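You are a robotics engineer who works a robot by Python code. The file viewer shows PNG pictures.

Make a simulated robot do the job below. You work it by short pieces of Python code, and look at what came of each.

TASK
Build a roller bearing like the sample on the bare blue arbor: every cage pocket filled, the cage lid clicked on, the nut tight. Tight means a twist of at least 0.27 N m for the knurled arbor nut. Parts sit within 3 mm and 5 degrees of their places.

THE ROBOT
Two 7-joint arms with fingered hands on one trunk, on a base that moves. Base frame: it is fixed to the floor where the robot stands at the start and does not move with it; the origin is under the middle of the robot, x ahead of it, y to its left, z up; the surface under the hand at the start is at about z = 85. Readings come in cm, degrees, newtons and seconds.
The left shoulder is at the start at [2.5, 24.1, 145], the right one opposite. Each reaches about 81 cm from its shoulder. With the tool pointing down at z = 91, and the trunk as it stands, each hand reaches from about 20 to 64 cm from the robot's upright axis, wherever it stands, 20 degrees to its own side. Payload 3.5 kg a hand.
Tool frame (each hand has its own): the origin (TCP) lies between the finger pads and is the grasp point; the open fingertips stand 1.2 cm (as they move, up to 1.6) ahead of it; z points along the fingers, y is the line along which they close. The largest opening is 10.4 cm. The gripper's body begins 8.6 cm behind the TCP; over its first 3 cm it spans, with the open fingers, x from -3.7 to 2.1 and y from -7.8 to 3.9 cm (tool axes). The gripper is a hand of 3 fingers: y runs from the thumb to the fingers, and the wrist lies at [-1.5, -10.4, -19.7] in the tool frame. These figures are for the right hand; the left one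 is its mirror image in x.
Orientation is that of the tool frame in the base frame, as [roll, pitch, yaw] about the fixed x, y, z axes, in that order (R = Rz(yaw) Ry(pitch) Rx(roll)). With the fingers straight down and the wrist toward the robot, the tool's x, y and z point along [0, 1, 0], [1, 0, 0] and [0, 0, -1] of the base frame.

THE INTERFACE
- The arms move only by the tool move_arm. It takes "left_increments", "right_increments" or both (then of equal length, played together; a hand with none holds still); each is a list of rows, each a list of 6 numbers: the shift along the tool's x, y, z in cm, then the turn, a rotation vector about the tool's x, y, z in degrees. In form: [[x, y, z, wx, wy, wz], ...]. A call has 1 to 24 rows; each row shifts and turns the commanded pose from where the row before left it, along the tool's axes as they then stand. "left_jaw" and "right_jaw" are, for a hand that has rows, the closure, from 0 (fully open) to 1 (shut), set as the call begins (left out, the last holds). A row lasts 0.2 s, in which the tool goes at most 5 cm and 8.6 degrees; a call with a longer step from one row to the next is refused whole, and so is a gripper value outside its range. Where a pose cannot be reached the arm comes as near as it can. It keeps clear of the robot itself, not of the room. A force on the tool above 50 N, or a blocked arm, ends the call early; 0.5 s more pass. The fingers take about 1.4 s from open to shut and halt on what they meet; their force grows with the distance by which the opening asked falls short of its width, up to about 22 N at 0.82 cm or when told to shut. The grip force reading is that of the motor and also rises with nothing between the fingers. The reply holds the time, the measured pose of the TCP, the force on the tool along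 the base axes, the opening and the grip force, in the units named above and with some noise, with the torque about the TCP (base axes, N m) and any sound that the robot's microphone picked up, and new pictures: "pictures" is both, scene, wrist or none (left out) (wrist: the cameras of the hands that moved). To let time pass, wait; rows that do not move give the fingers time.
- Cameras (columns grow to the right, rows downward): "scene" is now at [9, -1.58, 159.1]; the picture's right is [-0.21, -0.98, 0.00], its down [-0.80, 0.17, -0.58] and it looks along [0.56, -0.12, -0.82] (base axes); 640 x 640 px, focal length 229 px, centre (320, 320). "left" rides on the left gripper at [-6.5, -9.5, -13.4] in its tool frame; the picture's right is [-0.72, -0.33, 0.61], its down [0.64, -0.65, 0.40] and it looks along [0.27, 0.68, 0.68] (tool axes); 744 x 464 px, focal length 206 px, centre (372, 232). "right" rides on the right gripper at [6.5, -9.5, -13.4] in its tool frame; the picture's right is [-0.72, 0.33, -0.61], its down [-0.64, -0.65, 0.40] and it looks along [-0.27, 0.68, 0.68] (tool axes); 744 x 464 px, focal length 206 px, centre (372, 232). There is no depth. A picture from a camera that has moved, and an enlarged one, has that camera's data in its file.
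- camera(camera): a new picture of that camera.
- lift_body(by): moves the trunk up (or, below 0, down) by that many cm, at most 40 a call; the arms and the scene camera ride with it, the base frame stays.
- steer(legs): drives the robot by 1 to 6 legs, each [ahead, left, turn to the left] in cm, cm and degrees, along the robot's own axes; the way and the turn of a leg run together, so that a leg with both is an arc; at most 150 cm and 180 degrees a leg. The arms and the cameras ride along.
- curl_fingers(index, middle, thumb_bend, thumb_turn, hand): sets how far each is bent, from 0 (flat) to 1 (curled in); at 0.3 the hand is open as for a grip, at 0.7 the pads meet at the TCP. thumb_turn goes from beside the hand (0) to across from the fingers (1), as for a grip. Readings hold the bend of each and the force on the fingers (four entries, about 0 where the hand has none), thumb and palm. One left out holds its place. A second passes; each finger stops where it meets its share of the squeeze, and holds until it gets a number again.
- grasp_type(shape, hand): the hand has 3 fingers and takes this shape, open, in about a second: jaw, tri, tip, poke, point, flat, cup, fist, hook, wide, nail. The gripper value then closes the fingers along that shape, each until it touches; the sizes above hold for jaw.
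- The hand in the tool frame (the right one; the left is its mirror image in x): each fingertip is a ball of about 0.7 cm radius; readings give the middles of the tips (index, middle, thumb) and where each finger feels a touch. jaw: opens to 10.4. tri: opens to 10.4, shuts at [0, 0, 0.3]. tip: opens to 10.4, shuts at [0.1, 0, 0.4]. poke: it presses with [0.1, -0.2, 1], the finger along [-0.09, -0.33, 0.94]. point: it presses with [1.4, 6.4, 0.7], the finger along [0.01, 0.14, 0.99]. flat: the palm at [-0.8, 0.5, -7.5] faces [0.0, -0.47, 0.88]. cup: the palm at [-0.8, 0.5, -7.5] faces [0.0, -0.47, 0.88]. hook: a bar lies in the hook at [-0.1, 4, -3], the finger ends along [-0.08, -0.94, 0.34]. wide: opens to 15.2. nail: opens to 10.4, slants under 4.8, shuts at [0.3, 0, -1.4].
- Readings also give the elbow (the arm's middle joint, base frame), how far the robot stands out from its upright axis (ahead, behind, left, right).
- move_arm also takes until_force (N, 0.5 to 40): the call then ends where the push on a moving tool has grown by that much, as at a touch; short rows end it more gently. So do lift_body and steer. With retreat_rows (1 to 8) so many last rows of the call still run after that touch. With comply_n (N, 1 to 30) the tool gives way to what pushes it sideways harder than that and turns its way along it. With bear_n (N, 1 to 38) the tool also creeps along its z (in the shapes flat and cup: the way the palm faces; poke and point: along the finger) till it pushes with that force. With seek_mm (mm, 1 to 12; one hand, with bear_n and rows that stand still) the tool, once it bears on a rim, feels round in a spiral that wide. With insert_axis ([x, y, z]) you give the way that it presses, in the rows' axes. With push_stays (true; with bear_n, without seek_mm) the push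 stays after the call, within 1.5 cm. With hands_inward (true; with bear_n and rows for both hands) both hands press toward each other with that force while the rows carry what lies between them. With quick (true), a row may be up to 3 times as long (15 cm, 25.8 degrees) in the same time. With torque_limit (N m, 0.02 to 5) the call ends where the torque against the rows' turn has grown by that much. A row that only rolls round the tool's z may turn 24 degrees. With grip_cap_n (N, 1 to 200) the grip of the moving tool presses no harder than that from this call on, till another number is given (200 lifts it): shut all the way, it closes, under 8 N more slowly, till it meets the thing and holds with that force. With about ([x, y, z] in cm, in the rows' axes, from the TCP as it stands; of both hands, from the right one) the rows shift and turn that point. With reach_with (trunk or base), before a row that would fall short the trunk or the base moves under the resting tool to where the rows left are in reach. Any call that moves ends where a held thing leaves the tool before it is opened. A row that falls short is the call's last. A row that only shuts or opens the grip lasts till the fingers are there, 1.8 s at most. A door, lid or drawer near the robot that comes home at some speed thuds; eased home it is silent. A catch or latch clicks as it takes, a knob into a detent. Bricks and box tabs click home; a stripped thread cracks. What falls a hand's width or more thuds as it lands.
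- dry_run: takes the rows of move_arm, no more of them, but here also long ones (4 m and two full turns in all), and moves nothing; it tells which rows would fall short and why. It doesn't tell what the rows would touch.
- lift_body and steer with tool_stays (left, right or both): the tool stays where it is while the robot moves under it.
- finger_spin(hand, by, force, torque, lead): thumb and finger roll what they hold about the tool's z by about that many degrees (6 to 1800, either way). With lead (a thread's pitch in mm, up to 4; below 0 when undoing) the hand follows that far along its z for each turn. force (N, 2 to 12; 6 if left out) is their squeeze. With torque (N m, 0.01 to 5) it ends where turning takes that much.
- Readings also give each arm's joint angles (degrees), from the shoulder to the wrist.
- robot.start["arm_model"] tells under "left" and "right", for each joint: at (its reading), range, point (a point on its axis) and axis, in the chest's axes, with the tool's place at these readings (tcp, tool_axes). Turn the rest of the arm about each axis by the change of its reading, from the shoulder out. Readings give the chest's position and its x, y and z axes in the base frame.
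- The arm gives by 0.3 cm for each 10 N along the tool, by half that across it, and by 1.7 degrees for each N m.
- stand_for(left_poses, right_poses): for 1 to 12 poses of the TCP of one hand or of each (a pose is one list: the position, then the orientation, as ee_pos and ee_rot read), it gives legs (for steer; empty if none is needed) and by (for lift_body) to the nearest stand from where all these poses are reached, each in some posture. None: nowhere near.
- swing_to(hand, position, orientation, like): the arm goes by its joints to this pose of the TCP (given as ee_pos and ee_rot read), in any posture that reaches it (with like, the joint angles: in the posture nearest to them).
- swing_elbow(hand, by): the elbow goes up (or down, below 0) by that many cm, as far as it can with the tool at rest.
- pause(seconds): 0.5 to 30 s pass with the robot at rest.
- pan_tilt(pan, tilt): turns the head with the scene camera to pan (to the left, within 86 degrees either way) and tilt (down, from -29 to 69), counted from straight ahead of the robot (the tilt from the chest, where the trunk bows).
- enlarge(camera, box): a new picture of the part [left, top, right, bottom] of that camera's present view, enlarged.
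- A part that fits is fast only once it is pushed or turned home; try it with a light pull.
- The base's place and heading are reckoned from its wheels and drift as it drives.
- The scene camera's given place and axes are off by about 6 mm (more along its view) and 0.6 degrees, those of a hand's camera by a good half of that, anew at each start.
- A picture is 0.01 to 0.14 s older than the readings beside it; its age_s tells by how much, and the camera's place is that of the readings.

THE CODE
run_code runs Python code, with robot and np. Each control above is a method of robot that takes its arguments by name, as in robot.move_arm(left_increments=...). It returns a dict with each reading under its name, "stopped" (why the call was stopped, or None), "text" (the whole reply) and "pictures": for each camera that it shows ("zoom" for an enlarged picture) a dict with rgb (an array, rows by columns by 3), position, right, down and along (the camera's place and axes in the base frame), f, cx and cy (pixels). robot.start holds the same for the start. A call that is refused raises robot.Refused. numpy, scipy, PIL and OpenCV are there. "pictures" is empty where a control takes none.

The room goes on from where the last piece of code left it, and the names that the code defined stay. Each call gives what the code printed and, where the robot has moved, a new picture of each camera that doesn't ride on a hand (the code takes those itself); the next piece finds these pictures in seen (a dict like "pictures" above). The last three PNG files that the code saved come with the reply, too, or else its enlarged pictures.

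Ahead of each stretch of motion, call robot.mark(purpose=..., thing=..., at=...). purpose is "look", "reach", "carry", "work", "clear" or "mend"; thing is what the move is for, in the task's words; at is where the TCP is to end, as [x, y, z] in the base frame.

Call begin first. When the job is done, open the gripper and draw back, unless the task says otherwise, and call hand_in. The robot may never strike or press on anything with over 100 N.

Request:
begin()

```text
The code runs in /workdir/runs/start0.
time_s: 0.0
left_ee_pos: [32.14, 43.3, 108.08]
left_ee_rot: [-180.0, 0.0, 89.9]
left_ft_force: [-0.1, -0.2, -0.4]
left_ft_torque: [0.0, 0.0, -0.03]
left_gripper_width: 10.39
left_gripper_force: 0.1
left_shape: jaw
left_bend: [0.3, 0.3, 0.3, 0.97]
left_finger forces: [0.0, 0.1, 0.1, 0.1, 0.0, 0.0]
left_fingertips: [[-0.58, 5.79, 0.3], [1.13, 5.91, 0.4], [0.05, -5.89, 0.19]]
left_joint angles: [-17.5, 23.9, 32.1, 122.1, 40.3, -77.9, -11.6]
left_elbow: [-3.49, 37.9, 118.77]
right_ee_pos: [48.27, -32.24, 112.81]
right_ee_rot: [-180.0, 0.0, 90.0]
right_ft_force: [0.8, -0.4, 0.3]
right_ft_torque: [0.0, 0.0, -0.02]
right_gripper_width: 10.35
right_gripper_force: 0.1
right_shape: jaw
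right_bend: [0.3, 0.3, 0.3, 0.97]
right_finger forces: [0.1, 0.0, 0.0, 0.0, 0.1, 0.0]
right_fingertips: [[0.6, 5.88, 0.32], [-1.12, 5.91, 0.33], [-0.01, -5.87, 0.15]]
right_joint angles: [18.4, 32.4, -7.5, 108.1, 27.5, -82.7, 15.8]
right_elbow: [13.18, -39.81, 121.57]
trunk travel left (down, up): [-54.4, 21.0]
robot x, y, heading: [0.35, 0.09, -0.0]
stands out: [55.9, 24.0, 49.1, 46.9]
chest position: [0.44, -0.07, 145.09]
chest axes: [[0.9999, 0.0, -0.0129], [0.0, 1.0, 0.0], [0.0129, 0.0, 0.9999]]
head pan, tilt: [-12.1, 54.8]
at 0 s; pictures: scene
```

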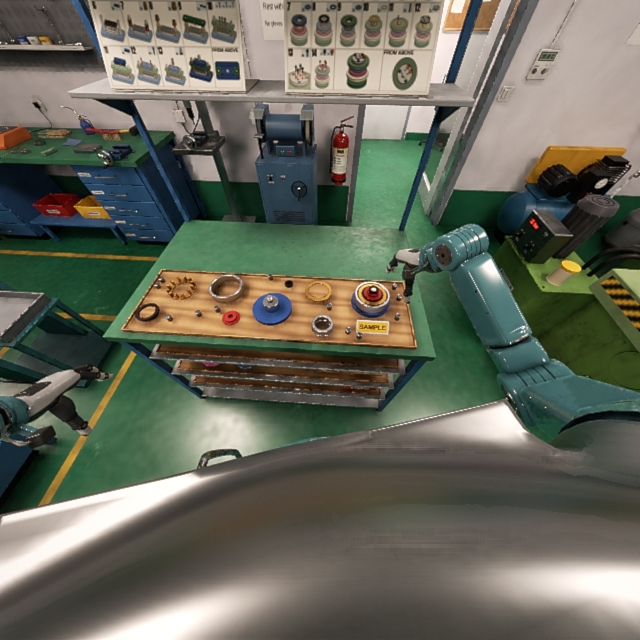

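```python
from PIL import Image
import os, json
print(os.getcwd())
def save(p,name):
    Image.fromarray(p['rgb'].astype('uint8')).save(name)
def zoom(cam,box,name):
    r=robot.enlarge(camera=cam,box=box)
    p=r['pictures']['zoom']; save(p,name); print({k:v for k,v in p.items() if k!='rgb'},p['rgb'].shape); return p
z1=zoom('scene',[280,0,440,110],'z1.png')
z2=zoom('scene',[120,240,280,360],'z2.png')
z3=zoom('scene',[260,240,420,360],'z3.png')
print(robot.start.keys())
print(robot.start['arm_model'])
```

```text
/workdir/runs/start0
{'position': array([  9.  ,  -1.58, 159.1 ]), 'right': array([-0.2099, -0.9777,  0.    ]), 'down': array([-0.7989,  0.1715, -0.5765]), 'along': array([ 0.5636, -0.121 , -0.8171]), 'f': 916.5, 'cx': 160.0, 'cy': 1280.0, 'age_s': 0.029} (640, 640, 3)
{'position': array([  9.  ,  -1.58, 159.1 ]), 'right': array([-0.2099, -0.9777,  0.    ]), 'down': array([-0.7989,  0.1715, -0.5765]), 'along': array([ 0.5636, -0.121 , -0.8171]), 'f': 916.5, 'cx': 800.0, 'cy': 400.0, 'age_s': 0.029} (640, 640, 3)
{'position': array([  9.  ,  -1.58, 159.1 ]), 'right': array([-0.2099, -0.9777,  0.    ]), 'down': array([-0.7989,  0.1715, -0.5765]), 'along': array([ 0.5636, -0.121 , -0.8171]), 'f': 916.5, 'cx': 240.0, 'cy': 400.0, 'age_s': 0.029} (640, 640, 3)
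dict_keys(['stopped', 'text', 'time_s', 'left_ee_pos', 'left_ee_rot', 'left_ft_force', 'left_ft_torque', 'left_gripper_width', 'left_gripper_force', 'left_shape', 'left_bend', 'left_finger forces', 'left_fingertips', 'left_joint angles', 'left_elbow', 'right_ee_pos', 'right_ee_rot', 'right_ft_force', 'right_ft_torque', 'right_gripper_width', 'right_gripper_force', 'right_shape', 'right_bend', 'right_finger forces', 'right_fingertips', 'right_joint angles', 'right_elbow', 'trunk travel left (down, up)', 'robot x, y, heading', 'stands out', 'chest position', 'chest axes', 'head pan, tilt', 'pictures', 'arm_model'])
{'left': {'at': [-17.54, 23.93, 32.13, 122.09, 40.32, -77.93, -11.58], 'range': [[-66.0, 170.0], [-23.0, 147.0], [-147.0, 147.0], [2.0, 144.0], [-164.0, 164.0], [-115.0, 115.0], [-172.0, 172.0]], 'point': [[2.0, 17.35, 0.0], [2.0, 24.05, 0.0], [-0.49, 27.72, -7.89], [-3.8, 37.68, -26.43], [4.75, 41.16, -24.87], [21.51, 44.88, -16.9], [24.88, 44.88, -21.25]], 'axis': [[0.0, -1.0, 0.0], [0.9535, 0.0, -0.3014], [0.2754, -0.4057, 0.8715], [0.4035, -0.7741, -0.4878], [-0.8855, -0.1963, -0.4211], [0.1587, -0.9797, 0.1228], [-0.6121, 0.0, 0.7907]], 'slides': [False, False, False, False, False, False, False], 'tcp': [32.21, 43.37, -36.49], 'tool_axes': [[0.0, 1.0, 0.0], [0.9999, 0.0, 0.013], [0.013, 0.0, -0.9999]]}, 'right': {'at': [18.41, 32.4, -7.46, 108.08, 27.51, -82.7, 15.8], 'range': [[-66.0, 170.0], [-23.0, 147.0], [-147.0, 147.0], [2.0, 144.0], [-164.0, 164.0], [-115.0, 115.0], [-172.0, 172.0]], 'point': [[2.0, -17.35, 0.0], [2.0, -24.05, 0.0], [4.41, -28.9, -7.25], [12.81, -39.9, -23.45], [21.81, -38.85, -21.11], [37.57, -33.73, -11.95], [40.94, -33.74, -16.3]], 'axis': [[0.0, -1.0, 0.0], [-0.9488, 0.0, -0.3159], [0.2667, -0.5358, -0.8011], [-0.0447, -0.8372, 0.5451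], [0.8324, 0.2705, 0.4836], [0.2155, -0.9621, 0.1672], [0.6121, -0.0003, -0.7907]], 'slides': [False, False, False, False, False, False, False], 'tcp': [48.27, -32.23, -31.54], 'tool_axes': [[-0.0002, 1.0, -0.0005], [0.9999, 0.0002, 0.013], [0.013, -0.0005, -0.9999]]}}
at 0 s; pictures: z1.png, z2.png, z3.png
```

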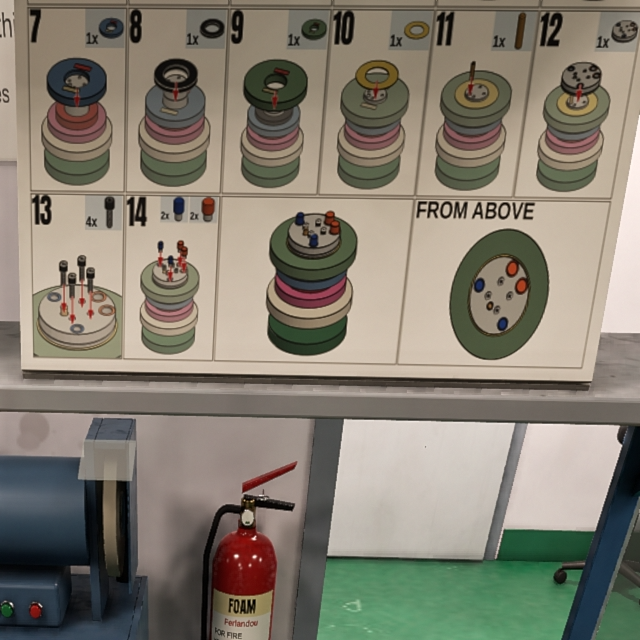

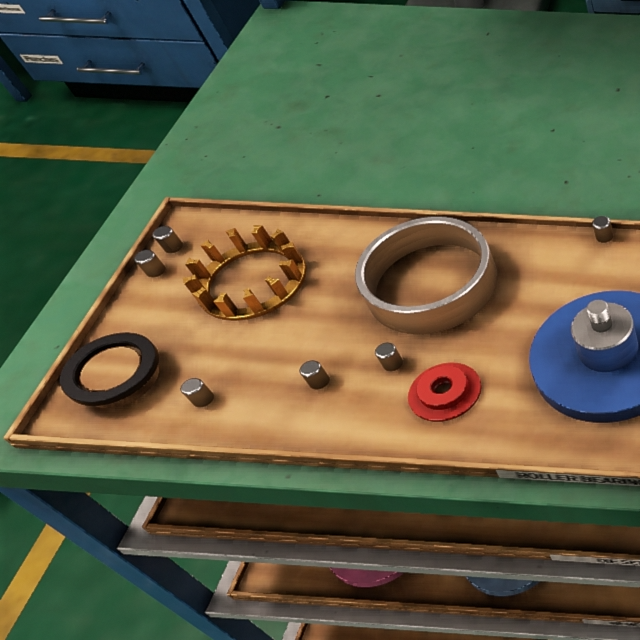

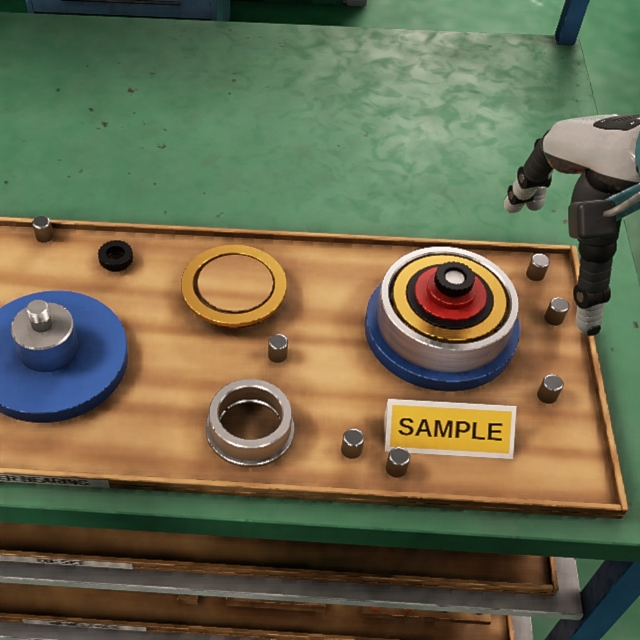

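```python
z4=zoom('scene',[345,272,399,326],'z1.png')
z5=zoom('scene',[155,262,209,316],'z2.png')
z6=zoom('scene',[245,280,299,334],'z3.png')
```

```text
{'position': array([  9.  ,  -1.58, 159.1 ]), 'right': array([-0.2099, -0.9777,  0.    ]), 'down': array([-0.7989,  0.1715, -0.5765]), 'along': array([ 0.5636, -0.121 , -0.8171]), 'f': 2715.5, 'cx': -296.3, 'cy': 568.9, 'age_s': 0.029} (640, 640, 3)
{'position': array([  9.  ,  -1.58, 159.1 ]), 'right': array([-0.2099, -0.9777,  0.    ]), 'down': array([-0.7989,  0.1715, -0.5765]), 'along': array([ 0.5636, -0.121 , -0.8171]), 'f': 2715.5, 'cx': 1955.6, 'cy': 687.4, 'age_s': 0.029} (640, 640, 3)
{'position': array([  9.  ,  -1.58, 159.1 ]), 'right': array([-0.2099, -0.9777,  0.    ]), 'down': array([-0.7989,  0.1715, -0.5765]), 'along': array([ 0.5636, -0.121 , -0.8171]), 'f': 2715.5, 'cx': 888.9, 'cy': 474.1, 'age_s': 0.029} (640, 640, 3)
at 0 s; pictures: z1.png, z2.png, z3.png
```

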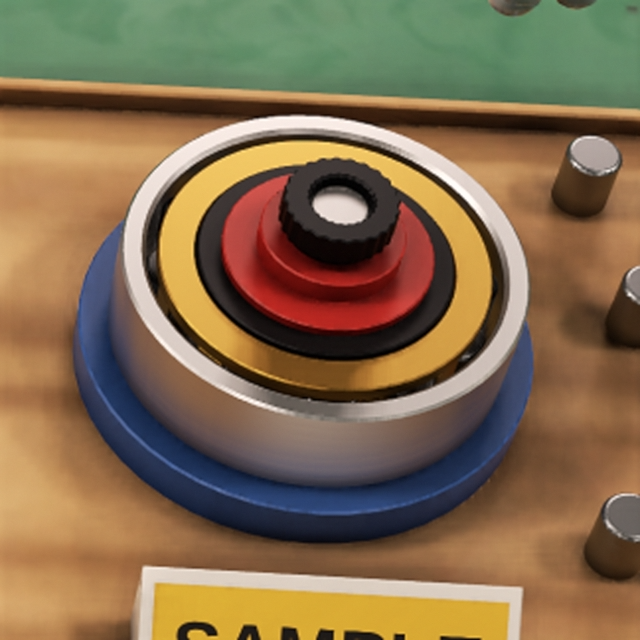

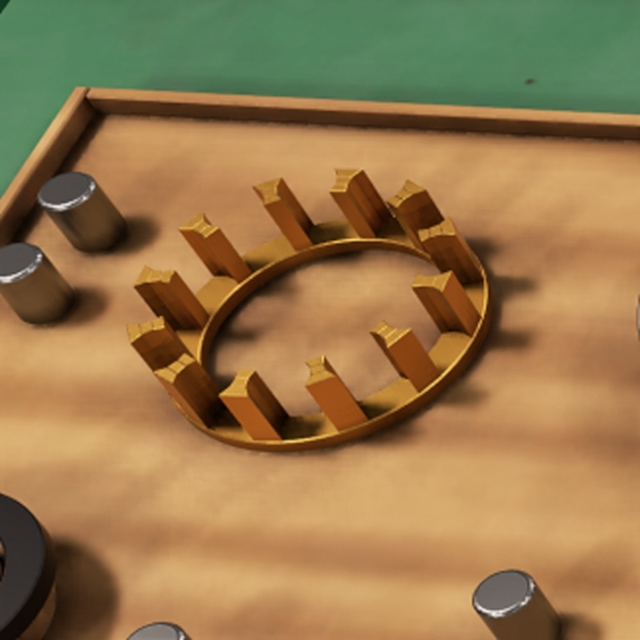

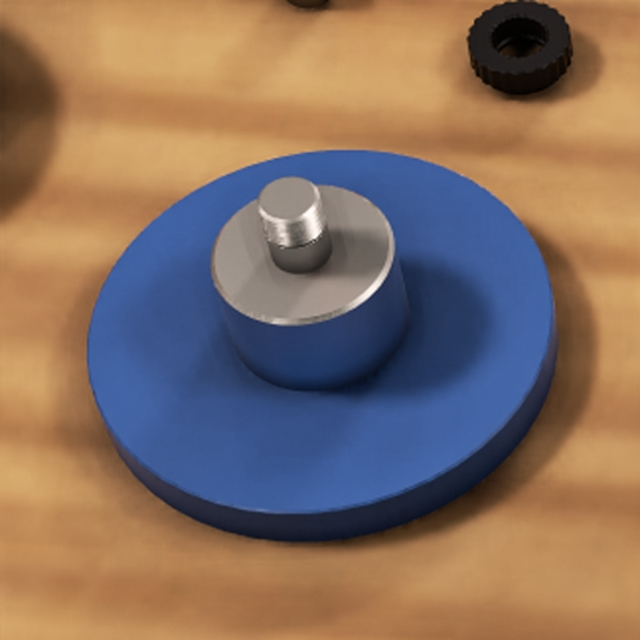

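```python
z7=zoom('scene',[295,275,359,339],'z1.png')
z8=zoom('scene',[200,268,264,332],'z2.png')
z9=zoom('scene',[90,0,290,100],'z3.png')
```

```text
{'position': array([  9.  ,  -1.58, 159.1 ]), 'right': array([-0.2099, -0.9777,  0.    ]), 'down': array([-0.7989,  0.1715, -0.5765]), 'along': array([ 0.5636, -0.121 , -0.8171]), 'f': 2291.2, 'cx': 250.0, 'cy': 450.0, 'age_s': 0.029} (640, 640, 3)
{'position': array([  9.  ,  -1.58, 159.1 ]), 'right': array([-0.2099, -0.9777,  0.    ]), 'down': array([-0.7989,  0.1715, -0.5765]), 'along': array([ 0.5636, -0.121 , -0.8171]), 'f': 2291.2, 'cx': 1200.0, 'cy': 520.0, 'age_s': 0.029} (640, 640, 3)
{'position': array([  9.  ,  -1.58, 159.1 ]), 'right': array([-0.2099, -0.9777,  0.    ]), 'down': array([-0.7989,  0.1715, -0.5765]), 'along': array([ 0.5636, -0.121 , -0.8171]), 'f': 733.2, 'cx': 736.0, 'cy': 1024.0, 'age_s': 0.029} (640, 640, 3)
at 0 s; pictures: z1.png, z2.png, z3.png
```

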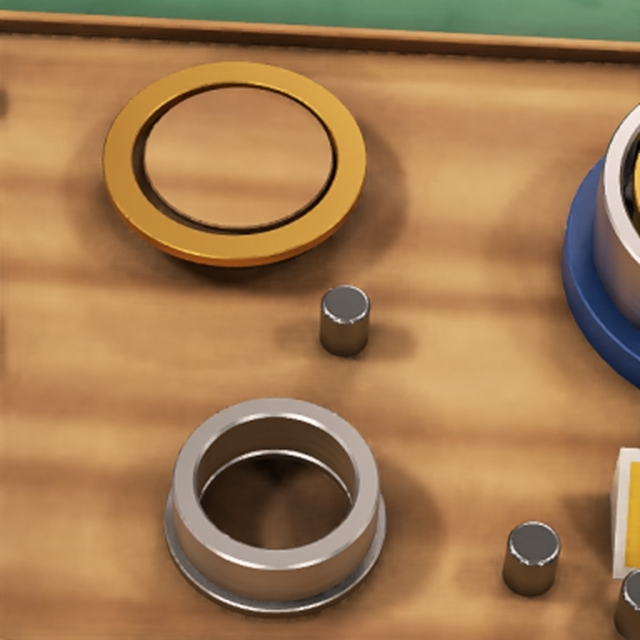

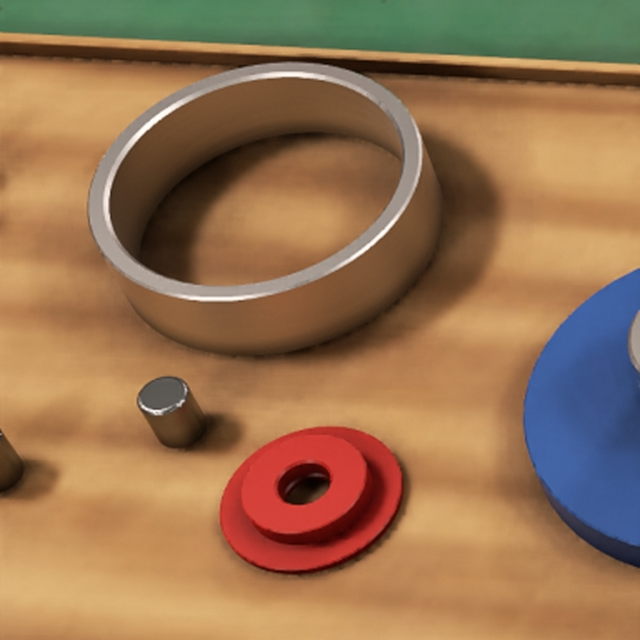

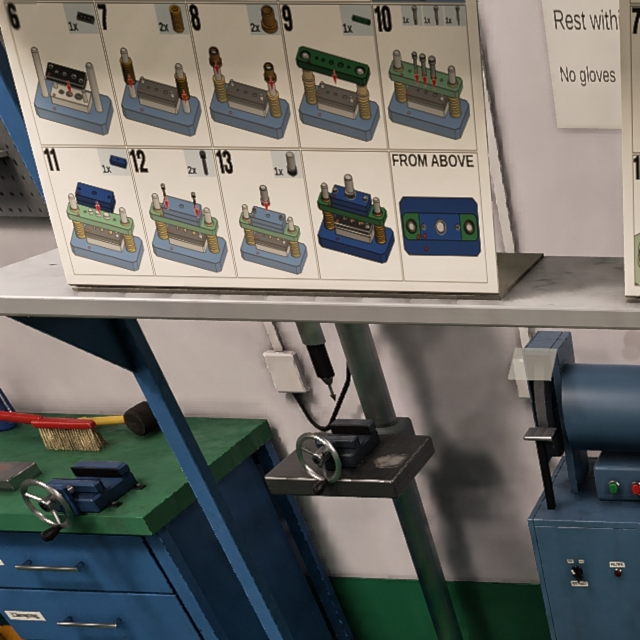

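```python
def cam(c,name=None):
    r=robot.camera(camera=c); p=r['pictures'][c]
    if name: save(p,name)
    print({k:v for k,v in p.items() if k!='rgb'},p['rgb'].shape); return p
L0=cam('left','l.png'); R0=cam('right','r.png')
z10=zoom('scene',[125,292,175,342],'z3.png')
```

```text
{'position': array([ 22.63,  36.84, 121.37]), 'right': array([-0.3265, -0.7199, -0.6124]), 'down': array([-0.6527,  0.6404, -0.4048]), 'along': array([ 0.6836,  0.2675, -0.679 ]), 'f': 206.3, 'cx': 372.0, 'cy': 232.0, 'age_s': 0.014} (464, 744, 3)
{'position': array([ 38.86, -25.64, 126.27]), 'right': array([ 0.326 , -0.719 ,  0.6137]), 'down': array([-0.6517, -0.6413, -0.4051]), 'along': array([ 0.6849, -0.2679, -0.6777]), 'f': 206.3, 'cx': 372.0, 'cy': 232.0, 'age_s': 0.046} (464, 744, 3)
{'position': array([  9.  ,  -1.58, 159.1 ]), 'right': array([-0.2099, -0.9777,  0.    ]), 'down': array([-0.7989,  0.1715, -0.5765]), 'along': array([ 0.5636, -0.121 , -0.8171]), 'f': 2932.7, 'cx': 2496.0, 'cy': 358.4, 'age_s': 0.029} (640, 640, 3)
at 0 s; pictures: l.png, r.png, z3.png
```

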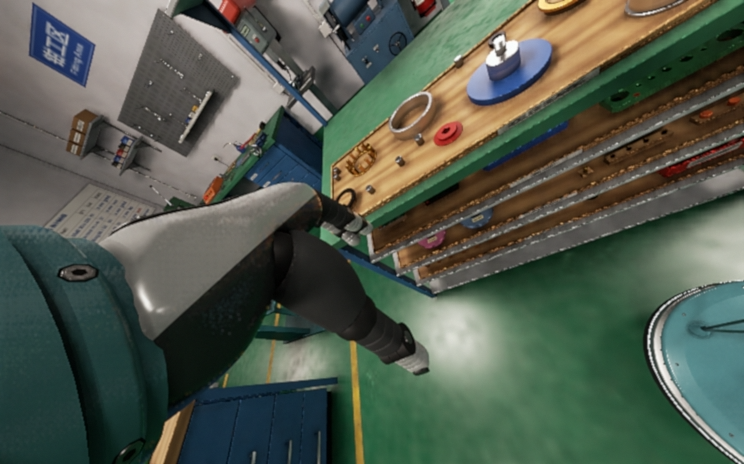

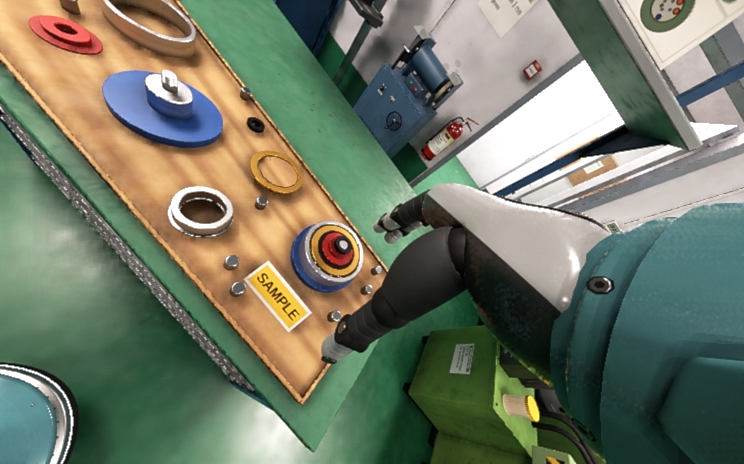

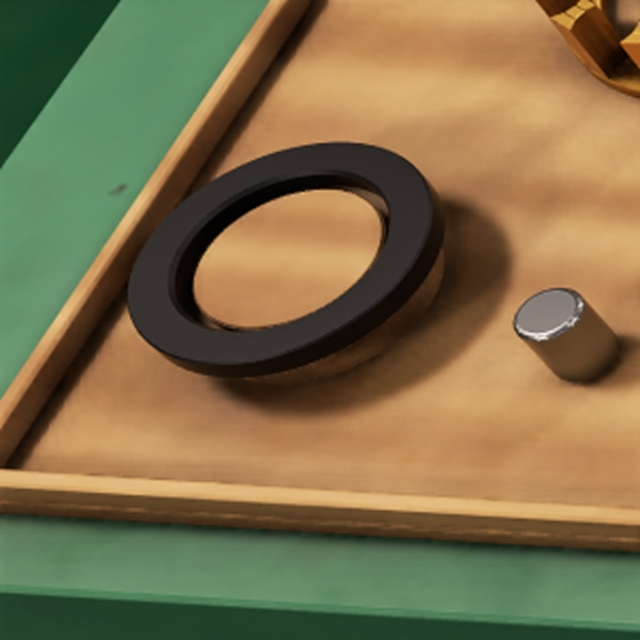

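```python
za=zoom('left',[320,135,400,215],'z1.png')
zb=zoom('right',[160,135,310,245],'z2.png')
zc=zoom('right',[285,215,375,305],'z3.png')
```

```text
{'position': array([ 22.63,  36.84, 121.37]), 'right': array([-0.3265, -0.7199, -0.6124]), 'down': array([-0.6527,  0.6404, -0.4048]), 'along': array([ 0.6836,  0.2675, -0.679 ]), 'f': 1196.3, 'cx': 441.6, 'cy': 562.6, 'age_s': 0.014} (464, 744, 3)
{'position': array([ 38.86, -25.64, 126.27]), 'right': array([ 0.326 , -0.719 ,  0.6137]), 'down': array([-0.6517, -0.6413, -0.4051]), 'along': array([ 0.6849, -0.2679, -0.6777]), 'f': 870.0, 'cx': 949.9, 'cy': 409.2, 'age_s': 0.046} (464, 744, 3)
{'position': array([ 38.86, -25.64, 126.27]), 'right': array([ 0.326 , -0.719 ,  0.6137]), 'down': array([-0.6517, -0.6413, -0.4051]), 'along': array([ 0.6849, -0.2679, -0.6777]), 'f': 1063.4, 'cx': 588.5, 'cy': 87.6, 'age_s': 0.046} (464, 744, 3)
at 0 s; pictures: z1.png, z2.png, z3.png
```

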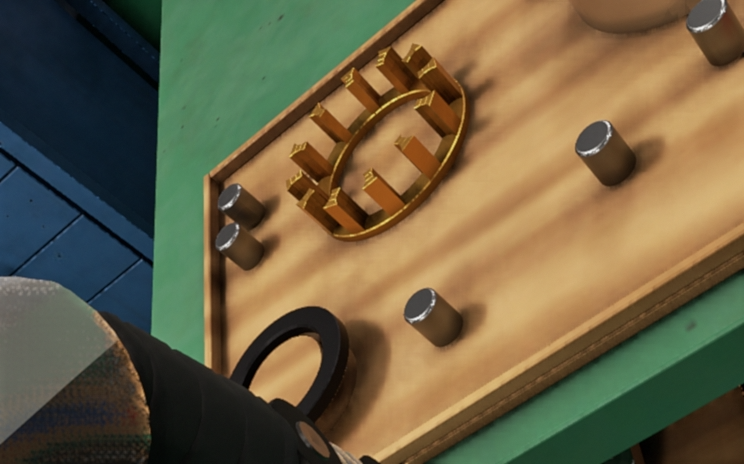

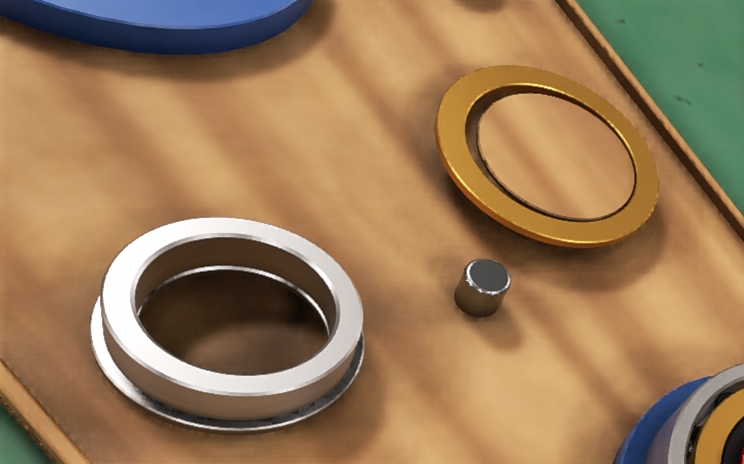

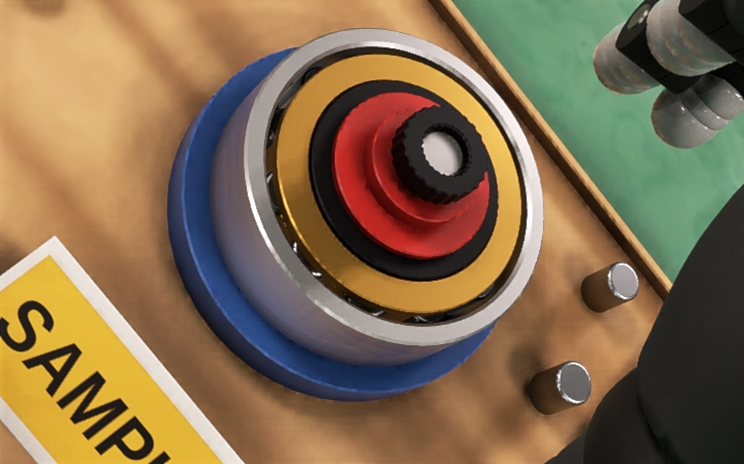

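```python
import cv2, pickle
from scipy.spatial.transform import Rotation as Rot
from scipy.optimize import least_squares
np.set_printoptions(precision=2,suppress=True,linewidth=160)
def ray(p,u,v):
    d=p['along']+p['right']*(u-p['cx'])/p['f']+p['down']*(v-p['cy'])/p['f']; return d/np.linalg.norm(d)
def proj(p,X):
    X=np.asarray(X,float)-p['position']; z=X@p['along']
    return np.stack([p['cx']+p['f']*(X@p['right'])/z,p['cy']+p['f']*(X@p['down'])/z],-1)
def onz(p,u,v,z):
    d=ray(p,u,v); return p['position']+d*(z-p['position'][2])/d[2]
def tri(obs):
    A=np.zeros((3,3));b=np.zeros(3)
    for p,u,v in obs:
        d=ray(p,u,v);M=np.eye(3)-np.outer(d,d);A+=M;b+=M@p['position']
    X=np.linalg.solve(A,b)
    return X,[float(np.round(np.linalg.norm(np.cross(X-p['position'],ray(p,u,v))),2)) for p,u,v in obs]
print(tri([(z7,345,302),(zb,488,274)]))
print(tri([(z4,593,156),(zc,623,281)]))
print(tri([(z4,340,205),(zc,442,153)]))
print(tri([(z10,549,313),(za,420,304)]))
print(tri([(z5,505,592),(za,594,138)]))
print(tri([(z5,67,192),(za,231,197)]))
print(tri([(z6,289,199),(R0,168,76),(L0,497,39)]))
```

```text
(array([ 63.35, -17.12,  88.97]), [0.15, 0.15])
(array([ 67.8 , -46.13,  89.54]), [0.03, 0.03])
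(array([ 62.78, -33.91,  94.98]), [0.06, 0.06])
(array([73.33, 45.62, 86.16]), [0.22, 0.22])
(array([72.6 , 34.07, 86.66]), [0.34, 0.34])
(array([96.59, 52.46, 86.19]), [0.01, 0.01])
(array([67.73,  5.21, 93.87]), [0.52, 0.42, 0.12])
at 0 s; pictures: none, as the robot has not moved
```

```python
S0=robot.camera(camera='scene')['pictures']['scene']
rp=[(z2,165,233),(z2,146,256),(z2,192,385),(z2,311,368),(z2,386,350),(z2,601,222),(z3,277,341),(z3,352,436),(z3,399,455),(z3,540,260),(z3,558,304),(z3,553,382)]
rol0=[onz(p,u,v,88) for p,u,v in rp]
for x in rol0: print(x, proj(L0,x), proj(R0,x))
def zoomat(c,base,X,half):
    u,v=proj(base,X); H,W=base['rgb'].shape[:2]
    hw=half*W/H
    l=min(max(u-hw,0),W-2*hw); t=min(max(v-half,0),H-2*half)
    return robot.enlarge(camera=c,box=[int(round(l)),int(round(t)),int(round(l+2*hw)),int(round(t+2*half))])['pictures']['zoom']
def crop(p,X,s,out=200):
    u,v=proj(p,X); u=int(round(u-s));v=int(round(v-s))
    im=Image.fromarray(p['rgb']).crop((u,v,u+2*s,v+2*s)).resize((out,out),Image.LANCZOS)
    k=out/(2*s); q=dict(p); q['rgb']=np.array(im); q['f']=p['f']*k; q['cx']=(p['cx']-u)*k; q['cy']=(p['cy']-v)*k
    return q
def sheet(ps,n,name):
    h,w=ps[0]['rgb'].shape[:2]; m=(len(ps)+n-1)//n
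    A=np.zeros((m*h,n*w,3),np.uint8)
    for i,p in enumerate(ps): A[i//n*h:(i//n+1)*h,i%n*w:(i%n+1)*w]=p['rgb']
    Image.fromarray(A).save(name)
SZ=[zoomat('scene',S0,x,40) for x in rol0]
SC=[crop(p,x,50) for p,x in zip(SZ,rol0)]
sheet(SC,4,'z1.png')
```

```text
[94.33 50.86 88.  ] [336.26 165.49] [ 85.11 -99.08]
[91.1  52.22 88.  ] [335.58 172.19] [  56.72 -113.75]
[72.02 44.62 88.  ] [367.45 183.51] [ -65.06 -121.89]
[71.76 33.63 88.  ] [396.98 155.21] [ 21.47 -46.19]
[72.53 26.59 88.  ] [415.99 134.15] [76.94 -3.37]
[86.07  4.27 88.  ] [455.41  56.49] [250.5   90.62]
[ 64.29 -17.21  88.  ] [629.31 -39.67] [265.31 199.5 ]
[ 51.89 -21.37  88.  ] [774.01 -94.46] [235.5  258.15]
[ 49.01 -24.98  88.  ] [ 853.14 -137.84] [241.75 285.41]
[ 69.17 -47.15  88.  ] [ 795.53 -223.42] [379.3  269.54]
[ 62.97 -46.51  88.  ] [ 868.65 -256.79] [369.34 288.56]
[ 53.79 -42.02  88.  ] [ 976.79 -285.26] [337.18 314.81]
at 0 s; pictures: z1.png
```

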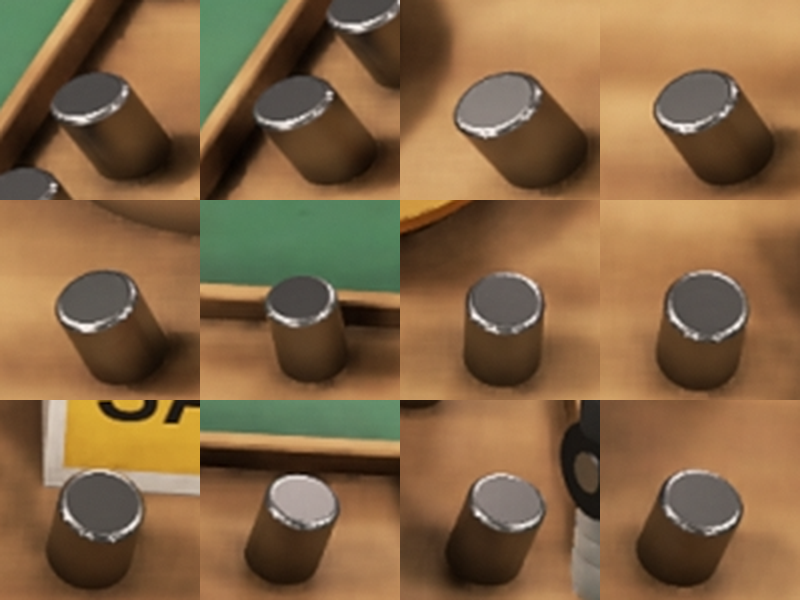

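```python
sc_px=[(90,97),(294-200,102),(497-400,102),(696-600,98),(96,301-200),(300-200,299-200),(505-400,300-200),(706-600,303-200),(103,501-400),(303-200,498-400),(507-400,499-400),(703-600,499-400)]
rol1=[onz(p,u,v,88) for p,(u,v) in zip(SC,sc_px)]
Lidx=[0,1,2,3,4,5]; Ridx=[4,5,6,7,8,9,10,11]
LC={i:crop(zoomat('left',L0,rol1[i],36),rol1[i],80) for i in Lidx}
RC={i:crop(zoomat('right',R0,rol1[i],36),rol1[i],80) for i in Ridx}
sheet(list(LC.values()),3,'z1.png'); sheet(list(RC.values()),4,'z2.png')
```

```text
at 0 s; pictures: z1.png, z2.png
```

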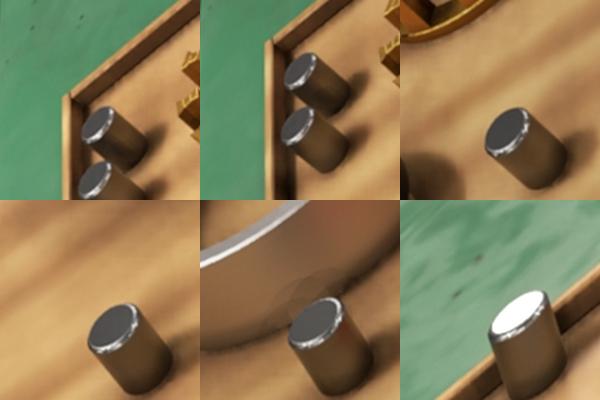

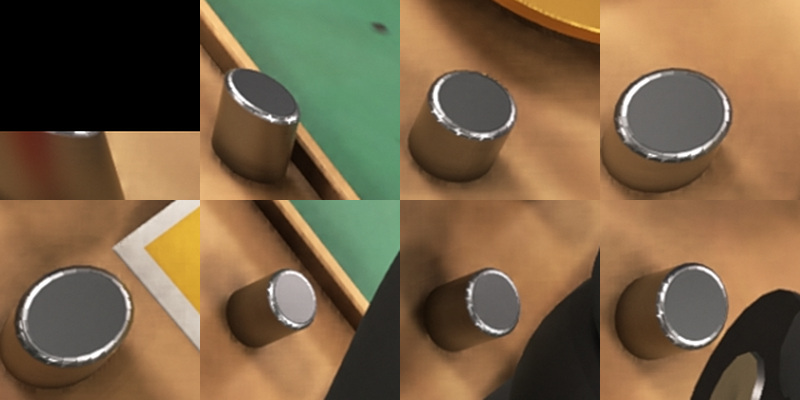

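```python
l_px={0:(98,122),1:(98,124),2:(106,130),3:(113,126),4:(115,121),5:(118,112)}
r_px={5:(63,93),6:(73,99),7:(75,110),8:(76,111),9:(94,95),10:(95,98),11:(97,103)}
OBS=[]  # (cam,pic,ptname,u,v)
for i in range(12): OBS.append(('scene',SC[i],'r%d'%i,*sc_px[i]))
for i in l_px: OBS.append(('left',LC[i],'r%d'%i,*l_px[i]))
for i in r_px: OBS.append(('right',RC[i],'r%d'%i,*r_px[i]))
OBS+=[('scene',z4,'sstud',340,205),('right',zc,'sstud',442,153)]
def corr(p,e):
    Rm=np.stack([p['right'],p['down'],p['along']],1)
    U,_,Vt=np.linalg.svd(Rm); Rm=U@Vt
    R2=Rm@Rot.from_rotvec(np.radians(e[3:])).as_matrix()
    q=dict(p); q['position']=p['position']+Rm@e[:3]; q['right'],q['down'],q['along']=R2.T
    return q
CAL={c:np.zeros(6) for c in ['scene','left','right']}
def BA0():
    names=sorted(set(o[2] for o in OBS))
    X0=[onz(*[(o[1],o[3],o[4]) for o in OBS if o[2]==n][0],88) for n in names]
    def res(x):
        E={'scene':x[:6],'left':x[6:12],'right':x[12:18]}; zt=x[18]; P=dict(zip(names,x[19:].reshape(-1,3)))
        r=[]
        for c,p,n,u,v in OBS: r+=list((proj(corr(p,E[c]),P[n])-[u,v])/p['f']/0.0008)
        r+=list(E['scene']/np.array([.35,.35,.6,.35,.35,.35]))
        for c in ['left','right']: r+=list(E[c]/np.array([.2,.2,.3,.2,.2,.2]))
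        r+=[(P[n][2]-zt)/0.01 for n in names if n[0]=='r']
        return np.array(r)
    s=least_squares(res,np.r_[np.zeros(18),88,np.ravel(X0)])
    C=np.linalg.inv(s.jac.T@s.jac); sd=np.sqrt(np.diag(C))
    print(s.cost,s.x[:19],sd[:22]); 
    return s,dict(zip(names,s.x[19:].reshape(-1,3)))
s,P=BA0()
for n in P: print(n,P[n])
```

```text
8.237793053196661 [ 0.09  0.3  -0.55 -0.2  -0.19 -0.53 -0.13 -0.19  0.39  0.03  0.08 -0.23 -0.06  0.13 -0.19  0.05 -0.13  0.16 88.21] [0.23 0.25 0.27 0.17 0.14 0.13 0.18 0.18 0.23 0.14 0.14 0.13 0.18 0.17 0.24 0.14 0.18 0.14 0.3  0.52 0.35 0.3 ]
r0 [92.78 51.6  88.21]
r1 [89.32 52.8  88.21]
r10 [ 62.53 -46.26  88.21]
r11 [ 53.35 -41.81  88.21]
r2 [70.43 45.01 88.21]
r3 [70.38 34.09 88.21]
r4 [71.19 27.07 88.21]
r5 [84.86  4.81 88.21]
r6 [ 63.48 -16.84  88.21]
r7 [ 51.08 -21.16  88.21]
r8 [ 48.29 -24.7   88.21]
r9 [ 68.75 -46.72  88.21]
sstud [ 63.31 -34.09  93.89]
at 0 s; pictures: none, as the robot has not moved
```

```python
from scipy.ndimage import map_coordinates, gaussian_filter
CAL={'scene':s.x[:6].copy(),'left':s.x[6:12].copy(),'right':s.x[12:18].copy()}
def C_(p,c): return corr(p,CAL[c])
def circ(c,r,a=None):
    if a is None: a=np.linspace(0,2*np.pi,120)
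    return np.stack([c[0]+r*np.cos(a),c[1]+r*np.sin(a),np.full_like(a,c[2])],1)
def fitpts(p,pts,z):
    X=np.array([onz(p,u,v,z) for u,v in pts])[:,:2]
    A=np.c_[2*X,np.ones(len(X))]; k=np.linalg.lstsq(A,(X**2).sum(1),rcond=None)[0]
    r=np.sqrt(k[2]+k[0]**2+k[1]**2); e=np.linalg.norm(X-k[:2],axis=1)-r
    return np.array([k[0],k[1],z,r,np.abs(e).max()])
def draw(p,circs,name,pts=(),k=1):
    im=cv2.resize(np.ascontiguousarray(p['rgb']),None,fx=k,fy=k,interpolation=cv2.INTER_CUBIC)
    cols=[(0,255,0),(255,0,255),(0,255,255),(255,255,0),(255,0,0),(255,255,255)]
    for i,c in enumerate(circs):
        uv=proj(p,circ(c[:3],c[3],np.linspace(0,2*np.pi,72)))*k
        for u,v in uv: cv2.circle(im,(int(round((u-.5)*16)),int(round((v-.5)*16))),12,cols[i%6],-1,cv2.LINE_AA,4)
    for X in pts:
        u,v=proj(p,X)*k; cv2.drawMarker(im,(int(u),int(v)),(255,0,0),cv2.MARKER_CROSS,9,1)
    if name: Image.fromarray(im).save(name)
    return dict(p,rgb=im)
s4,s5,s6,s7,s8,s10=[C_(p,'scene') for p in (z4,z5,z6,z7,z8,z10)]
# rollers
for i in [6,7,8]: print('roller w', )
print('roller top',fitpts(C_(SC[7],'scene'),[(66,108),(147,108),(106,73),(106,141)],88.1))
print('roller bottom front',[onz(C_(SC[7],'scene'),99,191,z) for z in (85.5,86)])
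# arbor
for z in (86.5,87,87.5):
  print('arbor base top',fitpts(s6,[(87,345),(555,300),(345,150),(290,511),(150,225),(500,205),(470,455),(140,455)],z))
for z in (90,91):
  print('post top',fitpts(s6,[(211,262),(396,245),(295,324),(350,192),(240,205),(360,305),(235,305)],z))
for z in (93,94):
  print('stud top',fitpts(s6,[(258,203),(321,198),(290,177),(288,222)],z))
for z in (89,90):
  print('outer top out',fitpts(s8,[(88,205),(422,150),(295,63),(215,301),(150,110),(370,243)],z))
  print('outer top in',fitpts(s8,[(109,200),(402,152),(290,78),(222,285)],z))
for z in (88.5,89.5):
  print('inner top out',fitpts(s7,[(172,490),(381,485),(278,398),(275,571)],z))
  print('inner top in',fitpts(s7,[(197,485),(356,483),(277,419),(276,549)],z))
print('inner flange',fitpts(s7,[(165,520),(386,515),(275,614),(200,588),(350,588)],86))
print('lid out',fitpts(s7,[(103,160),(367,160),(237,62),(232,260)],88))
print('lid in',fitpts(s7,[(132,160),(339,160),(237,83),(234,235)],88))
print('black out',fitpts(s10,[(128,285),(434,205),(335,142),(220,365),(200,188),(360,312)],88))
print('black in',fitpts(s10,[(172,280),(395,220),(320,172),(235,335)],88))
print('red flange',fitpts(s8,[(220,515),(402,480),(330,427),(290,570)],86.2))
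print('red hub',fitpts(s8,[(241,497),(367,472),(320,434),(290,533)],87))
print('red hole',fitpts(s8,[(277,488),(331,479),(309,461),(299,504)],87))
print('nut',fitpts(s6,[(468,42),(571,38),(520,2),(520,78)],87))
print('cage',fitpts(s5,[(493,295),(275,449),(400,410),(465,358),(200,428)],86))
print('cage in',fitpts(s5,[(203,360),(250,285),(350,246),(410,254)],86.2))
```

```text
roller w
roller w
roller w
roller top [ 51.04 -21.17  88.1    0.93   0.  ]
roller bottom front [array([ 50.36, -21.08,  85.5 ]), array([ 50.07, -20.95,  86.  ])]
arbor base top [68.42  5.68 86.5   7.81  0.12]
arbor base top [68.01  5.63 87.    7.76  0.12]
arbor base top [67.6   5.58 87.5   7.7   0.12]
post top [68.61  5.71 90.    3.02  0.11]
post top [67.74  5.61 91.    2.98  0.11]
stud top [68.3   5.65 93.    0.98  0.03]
stud top [67.4   5.54 94.    0.96  0.03]
outer top out [81.69 23.57 89.    6.75  0.11]
outer top in [81.63 23.54 89.    5.93  0.04]
outer top out [80.65 23.21 90.    6.65  0.1 ]
outer top in [80.59 23.18 90.    5.84  0.03]
inner top out [ 55.38 -12.36  88.5    3.91   0.  ]
inner top in [ 55.35 -12.36  88.5    2.95   0.02]
inner top out [ 54.71 -12.2   89.5    3.86   0.  ]
inner top in [ 54.69 -12.2   89.5    2.91   0.02]
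inner flange [ 55.41 -12.35  86.     4.23   0.04]
lid out [ 72.08 -14.13  88.     5.52   0.01]
lid in [ 72.11 -14.16  88.     4.29   0.04]
black out [74.74 53.5  88.    4.24  0.11]
black in [74.61 53.37 88.    3.11  0.  ]
red flange [66.6  21.91 86.2   3.46  0.02]
red hub [66.72 21.95 87.    2.39  0.01]
red hole [66.74 21.95 87.    1.03  0.  ]
nut [79.76 -2.54 87.    1.9   0.02]
cage [86.16 42.65 86.    5.68  0.12]
cage in [85.79 42.56 86.2   4.17  0.02]
at 0 s; pictures: none, as the robot has not moved
```

```python
s2,s3,sS=C_(z2,'scene'),C_(z3,'scene'),C_(S0,'scene')
tc={'FL':onz(s2,6,438,86.5),'BL':onz(s2,167,198,86.5),'BR':onz(s3,578,246,86.5),'FR':onz(s3,627,511,86.5)}
print(tc)
d=tc['FL']-tc['FR']; th=np.degrees(np.arctan2(-d[0],d[1])); print('heading',th,np.linalg.norm(d))
d=tc['BL']-tc['BR']; print(np.degrees(np.arctan2(-d[0],d[1])),np.linalg.norm(d))
print('bench edge',onz(s2,0,472,85),onz(s2,600,497,85),onz(s3,630,545,85),onz(sS,103,336,85),onz(sS,435,357,85))
print('feet',onz(sS,201,397,0),onz(sS,380,410,0))
AR=np.array([68.3,5.65])
Rb=Rot.from_euler('z',th,degrees=True).as_matrix()[:2,:2]
tob=lambda X:Rb.T@(np.asarray(X)[:2]-AR)
for n in P: print(n,tob(P[n]))
for n,x in dict(inner=[55.4,-12.35],outer=[81.6,23.5],cage=[86,42.6],lid=[72.1,-14.1],black=[74.7,53.4],red=[66.7,21.9],nut=[79.8,-2.5],robot=[.35,.09],e1=onz(sS,103,336,85),e2=onz(sS,435,357,85),f1=onz(sS,201,397,0),**tc).items(): print(n,tob(x))
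zz=zoom('scene',[100,320,440,480],'z1.png')
zl=zoom('left',[440,20,580,110],'z2.png')
zr=zoom('right',[95,55,235,155],'z3.png')
```

```text
{'FL': array([68.96, 62.11, 86.5 ]), 'BL': array([100.45,  53.39,  86.5 ]), 'BR': array([ 71.27, -52.62,  86.5 ]), 'FR': array([ 39.6 , -43.52,  86.5 ])}
heading -15.53662581969553 109.63657741452536
-15.391770394132054 109.95132935784183
bench edge [66.25 62.9  85.  ] [52.39  8.07 85.  ] [ 37.   -43.15  85.  ] [68.46 69.42 85.  ] [ 35.48 -49.14  85.  ]
feet [70.7  68.67  0.  ] [ 37.99 -48.84   0.  ]
r0 [11.28 50.83]
r1 [ 7.62 51.06]
r10 [  8.35 -51.56]
r11 [ -1.69 -49.73]
r2 [-8.49 38.49]
r3 [-5.61 27.95]
r4 [-2.95 21.41]
r5 [16.18  3.63]
r6 [  1.38 -22.96]
r7 [ -9.41 -30.45]
r8 [-11.15 -34.6 ]
r9 [ 14.46 -50.33]
sstud [  5.83 -39.62]
inner [ -7.61 -20.8 ]
outer [ 8.03 20.76]
cage [ 7.16 40.34]
lid [  8.95 -18.01]
black [-6.62 47.72]
red [-5.89 15.23]
nut [13.26 -4.77]
robot [-63.98 -23.56]
e1 [-16.93  61.48]
e2 [-16.94 -61.58]
f1 [-14.57  61.36]
FL [-14.49  54.58]
BL [18.19 54.61]
BR [ 18.47 -55.34]
FR [-14.49 -55.06]
{'position': array([  9.  ,  -1.58, 159.1 ]), 'right': array([-0.21, -0.98,  0.  ]), 'down': array([-0.8 ,  0.17, -0.58]), 'along': array([ 0.56, -0.12, -0.82]), 'f': 431.3, 'cx': 414.1, 'cy': 169.4, 'age_s': 0.029} (640, 640, 3)
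{'position': array([ 22.63,  36.84, 121.37]), 'right': array([-0.33, -0.72, -0.61]), 'down': array([-0.65,  0.64, -0.4 ]), 'along': array([ 0.68,  0.27, -0.68]), 'f': 1063.4, 'cx': -339.5, 'cy': 1093.0, 'age_s': 0.014} (464, 744, 3)
{'position': array([ 38.86, -25.64, 126.27]), 'right': array([ 0.33, -0.72,  0.61]), 'down': array([-0.65, -0.64, -0.41]), 'along': array([ 0.68, -0.27, -0.68]), 'f': 957.0, 'cx': 1332.5, 'cy': 821.3, 'age_s': 0.046} (464, 744, 3)
at 0 s; pictures: z1.png, z2.png, z3.png
```

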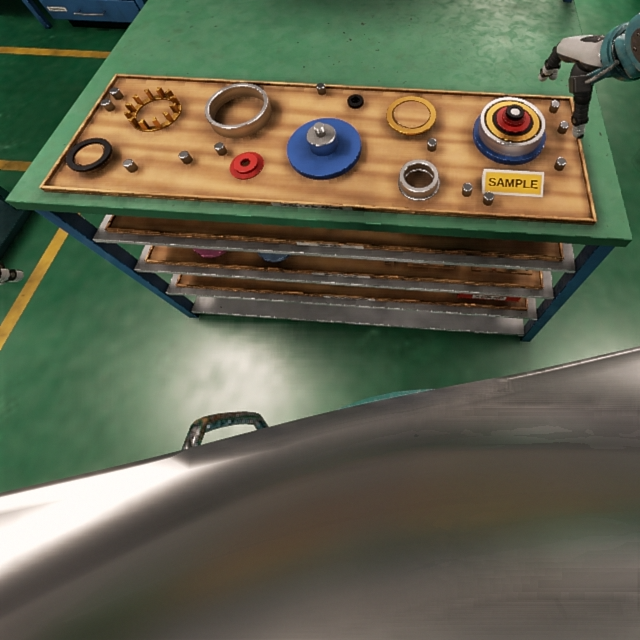

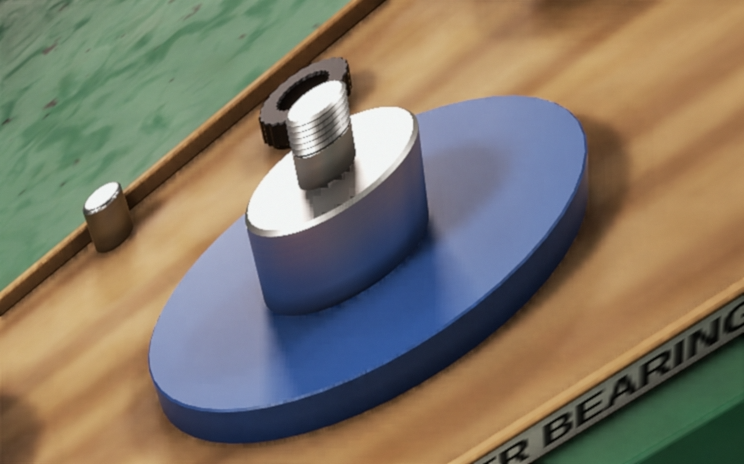

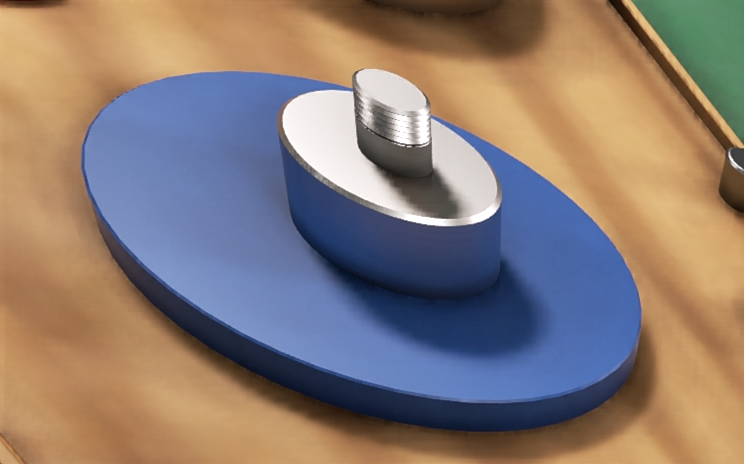

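```python
cl,cr=C_(L0,'left'),C_(R0,'right')
for z in (10,20,30):
    print(z,fitpts(cl,[(644,340),(660,305),(700,283),(665,380),(730,425),(740,281)],z),fitpts(cr,[(78,412),(60,382),(20,364),(70,445),(50,463)],z))
AM=robot.start['arm_model']
def FK(h,q):
    m=AM[h]; T=np.eye(4); pts=[]
    for i in range(7):
        a=np.array(m['axis'][i]);a=a/np.linalg.norm(a);p=np.array(m['point'][i])
        pts.append(T[:3,:3]@p+T[:3,3])
        R=Rot.from_rotvec(a*np.radians(q[i]-m['at'][i])).as_matrix(); M=np.eye(4);M[:3,:3]=R;M[:3,3]=p-R@p; T=T@M
    return T[:3,:3]@np.array(m['tcp'])+T[:3,3], T[:3,:3]@np.array(m['tool_axes']).T, pts
def Rdown(yaw): return Rot.from_euler('xyz',[180,0,90+yaw],degrees=True).as_matrix()
def IK(h,p,R,q0=None):
    m=AM[h]; lo,hi=np.array(m['range']).T
    if q0 is None: q0=np.array(m['at'])
    def f(q):
        pp,RR,_=FK(h,q); return np.r_[pp-p,20*Rot.from_matrix(RR@R.T).as_rotvec(),0.0005*(q-q0)]
    s=least_squares(f,np.clip(q0,lo+4,hi-4),bounds=(lo+3,hi-3),max_nfev=60)
    return s.x,np.linalg.norm(s.fun[:6])
print(FK('left',AM['left']['at'])[:2])
pl={'left':[(11.3,50.8),(7.6,51),(-8.5,38.5),(-5.6,28),(-3,21.4),(16.2,3.6),(7.2,40.3),(8,20.8),(-6.6,47.7),(-5.9,15.2)],'right':[(8.4,-51.6),(-1.7,-49.7),(1.4,-23),(-9.4,-30.5),(-11.2,-34.6),(14.5,-50.3),(-7.6,-20.8),(9,-18),(13.3,-4.8)]}
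for D,cz in [(45,135),(45,128),(48,128)]:
    print('D',D,'chest',cz)
    for h in pl:
        sg=1 if h=='left' else -1
        for x,y in pl[h][:2]+pl[h][5:6]+[(0,0),(5,0),(-5,0)]:
            print(h,(x,y),[ (yaw,int(IK(h,np.array([D+x,y,87.5-cz]),Rdown(yaw))[0][3])) for yaw in (-90,-60,-30,0,30,60,90) if IK(h,np.array([D+x,y,87.5-cz]),Rdown(yaw))[1]<0.15])
```

```text
10 [ 4.35 -1.97 10.   20.16  1.  ] [ 3.75  0.05 10.   18.8   0.87]
20 [ 6.03  1.53 20.   18.35  0.91] [ 6.75 -2.16 20.   17.18  0.8 ]
30 [ 7.72  5.02 30.   16.54  0.82] [ 9.75 -4.37 30.   15.57  0.72]
(array([ 32.21,  43.37, -36.49]), array([[ 0.  ,  1.  ,  0.01],
       [ 1.  ,  0.  ,  0.  ],
       [ 0.  ,  0.01, -1.  ]]))
D 45 chest 135
left (11.3, 50.8) [(30, 33), (60, 15)]
left (7.6, 51) [(0, 39), (30, 53), (60, 47)]
left (16.2, 3.6) []
left (0, 0) [(-90, 54), (-60, 73), (-30, 81), (0, 79), (30, 67), (60, 42)]
left (5, 0) [(-90, 11), (-60, 55), (-30, 67), (0, 65), (30, 50)]
left (-5, 0) [(-90, 72), (-60, 86), (-30, 92), (0, 89), (30, 78), (60, 60)]
right (8.4, -51.6) [(-60, 42), (-30, 48), (0, 31)]
right (-1.7, -49.7) [(-90, 69), (-60, 81), (-30, 82), (0, 74), (30, 56)]
right (14.5, -50.3) []
right (0, 0) [(-60, 42), (-30, 67), (0, 79), (30, 81), (60, 73), (90, 54)]
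right (5, 0) [(-30, 50), (0, 65), (30, 67), (60, 55), (90, 11)]
right (-5, 0) [(-60, 60), (-30, 78), (0, 89), (30, 92), (60, 86), (90, 72)]
D 45 chest 128
left (11.3, 50.8) [(0, 42), (30, 54), (60, 48)]
left (7.6, 51) [(-30, 25), (0, 58), (30, 68), (60, 64), (90, 44)]
left (16.2, 3.6) [(-30, 37), (0, 41)]
left (0, 0) [(-90, 69), (-60, 85), (-30, 93), (0, 91), (30, 80), (60, 60)]
left (5, 0) [(-90, 47), (-60, 70), (-30, 80), (0, 78), (30, 66), (60, 39)]
left (-5, 0) [(-90, 85), (-60, 98), (-30, 104), (0, 101), (30, 90), (60, 74), (90, 53)]
right (8.4, -51.6) [(-90, 38), (-60, 60), (-30, 64), (0, 53)]
right (-1.7, -49.7) [(-90, 82), (-60, 93), (-30, 94), (0, 86), (30, 71), (60, 46)]
right (14.5, -50.3) [(-60, 24), (-30, 38), (0, 11)]
right (0, 0) [(-60, 60), (-30, 80), (0, 91), (30, 93), (60, 85), (90, 69)]
right (5, 0) [(-60, 39), (-30, 66), (0, 78), (30, 80), (60, 70), (90, 47)]
right (-5, 0) [(-90, 53), (-60, 74), (-30, 90), (0, 101), (30, 104), (60, 98), (90, 85)]
D 48 chest 128
left (11.3, 50.8) [(30, 38), (60, 24)]
left (7.6, 51) [(0, 45), (30, 57), (60, 51), (90, 11)]
left (16.2, 3.6) []
left (0, 0) [(-90, 57), (-60, 76), (-30, 85), (0, 84), (30, 72), (60, 49)]
left (5, 0) [(-90, 20), (-60, 58), (-30, 70), (0, 69), (30, 55)]
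left (-5, 0) [(-90, 76), (-60, 90), (-30, 97), (0, 95), (30, 84), (60, 66), (90, 40)]
right (8.4, -51.6) [(-60, 46), (-30, 52), (0, 38)]
right (-1.7, -49.7) [(-90, 73), (-60, 85), (-30, 87), (0, 80), (30, 62), (60, 28)]
right (14.5, -50.3) []
right (0, 0) [(-60, 49), (-30, 72), (0, 84), (30, 85), (60, 76), (90, 57)]
right (5, 0) [(-30, 55), (0, 69), (30, 70), (60, 58), (90, 20)]
right (-5, 0) [(-90, 40), (-60, 66), (-30, 84), (0, 95), (30, 97), (60, 90), (90, 76)]
at 0 s; pictures: none, as the robot has not moved
```

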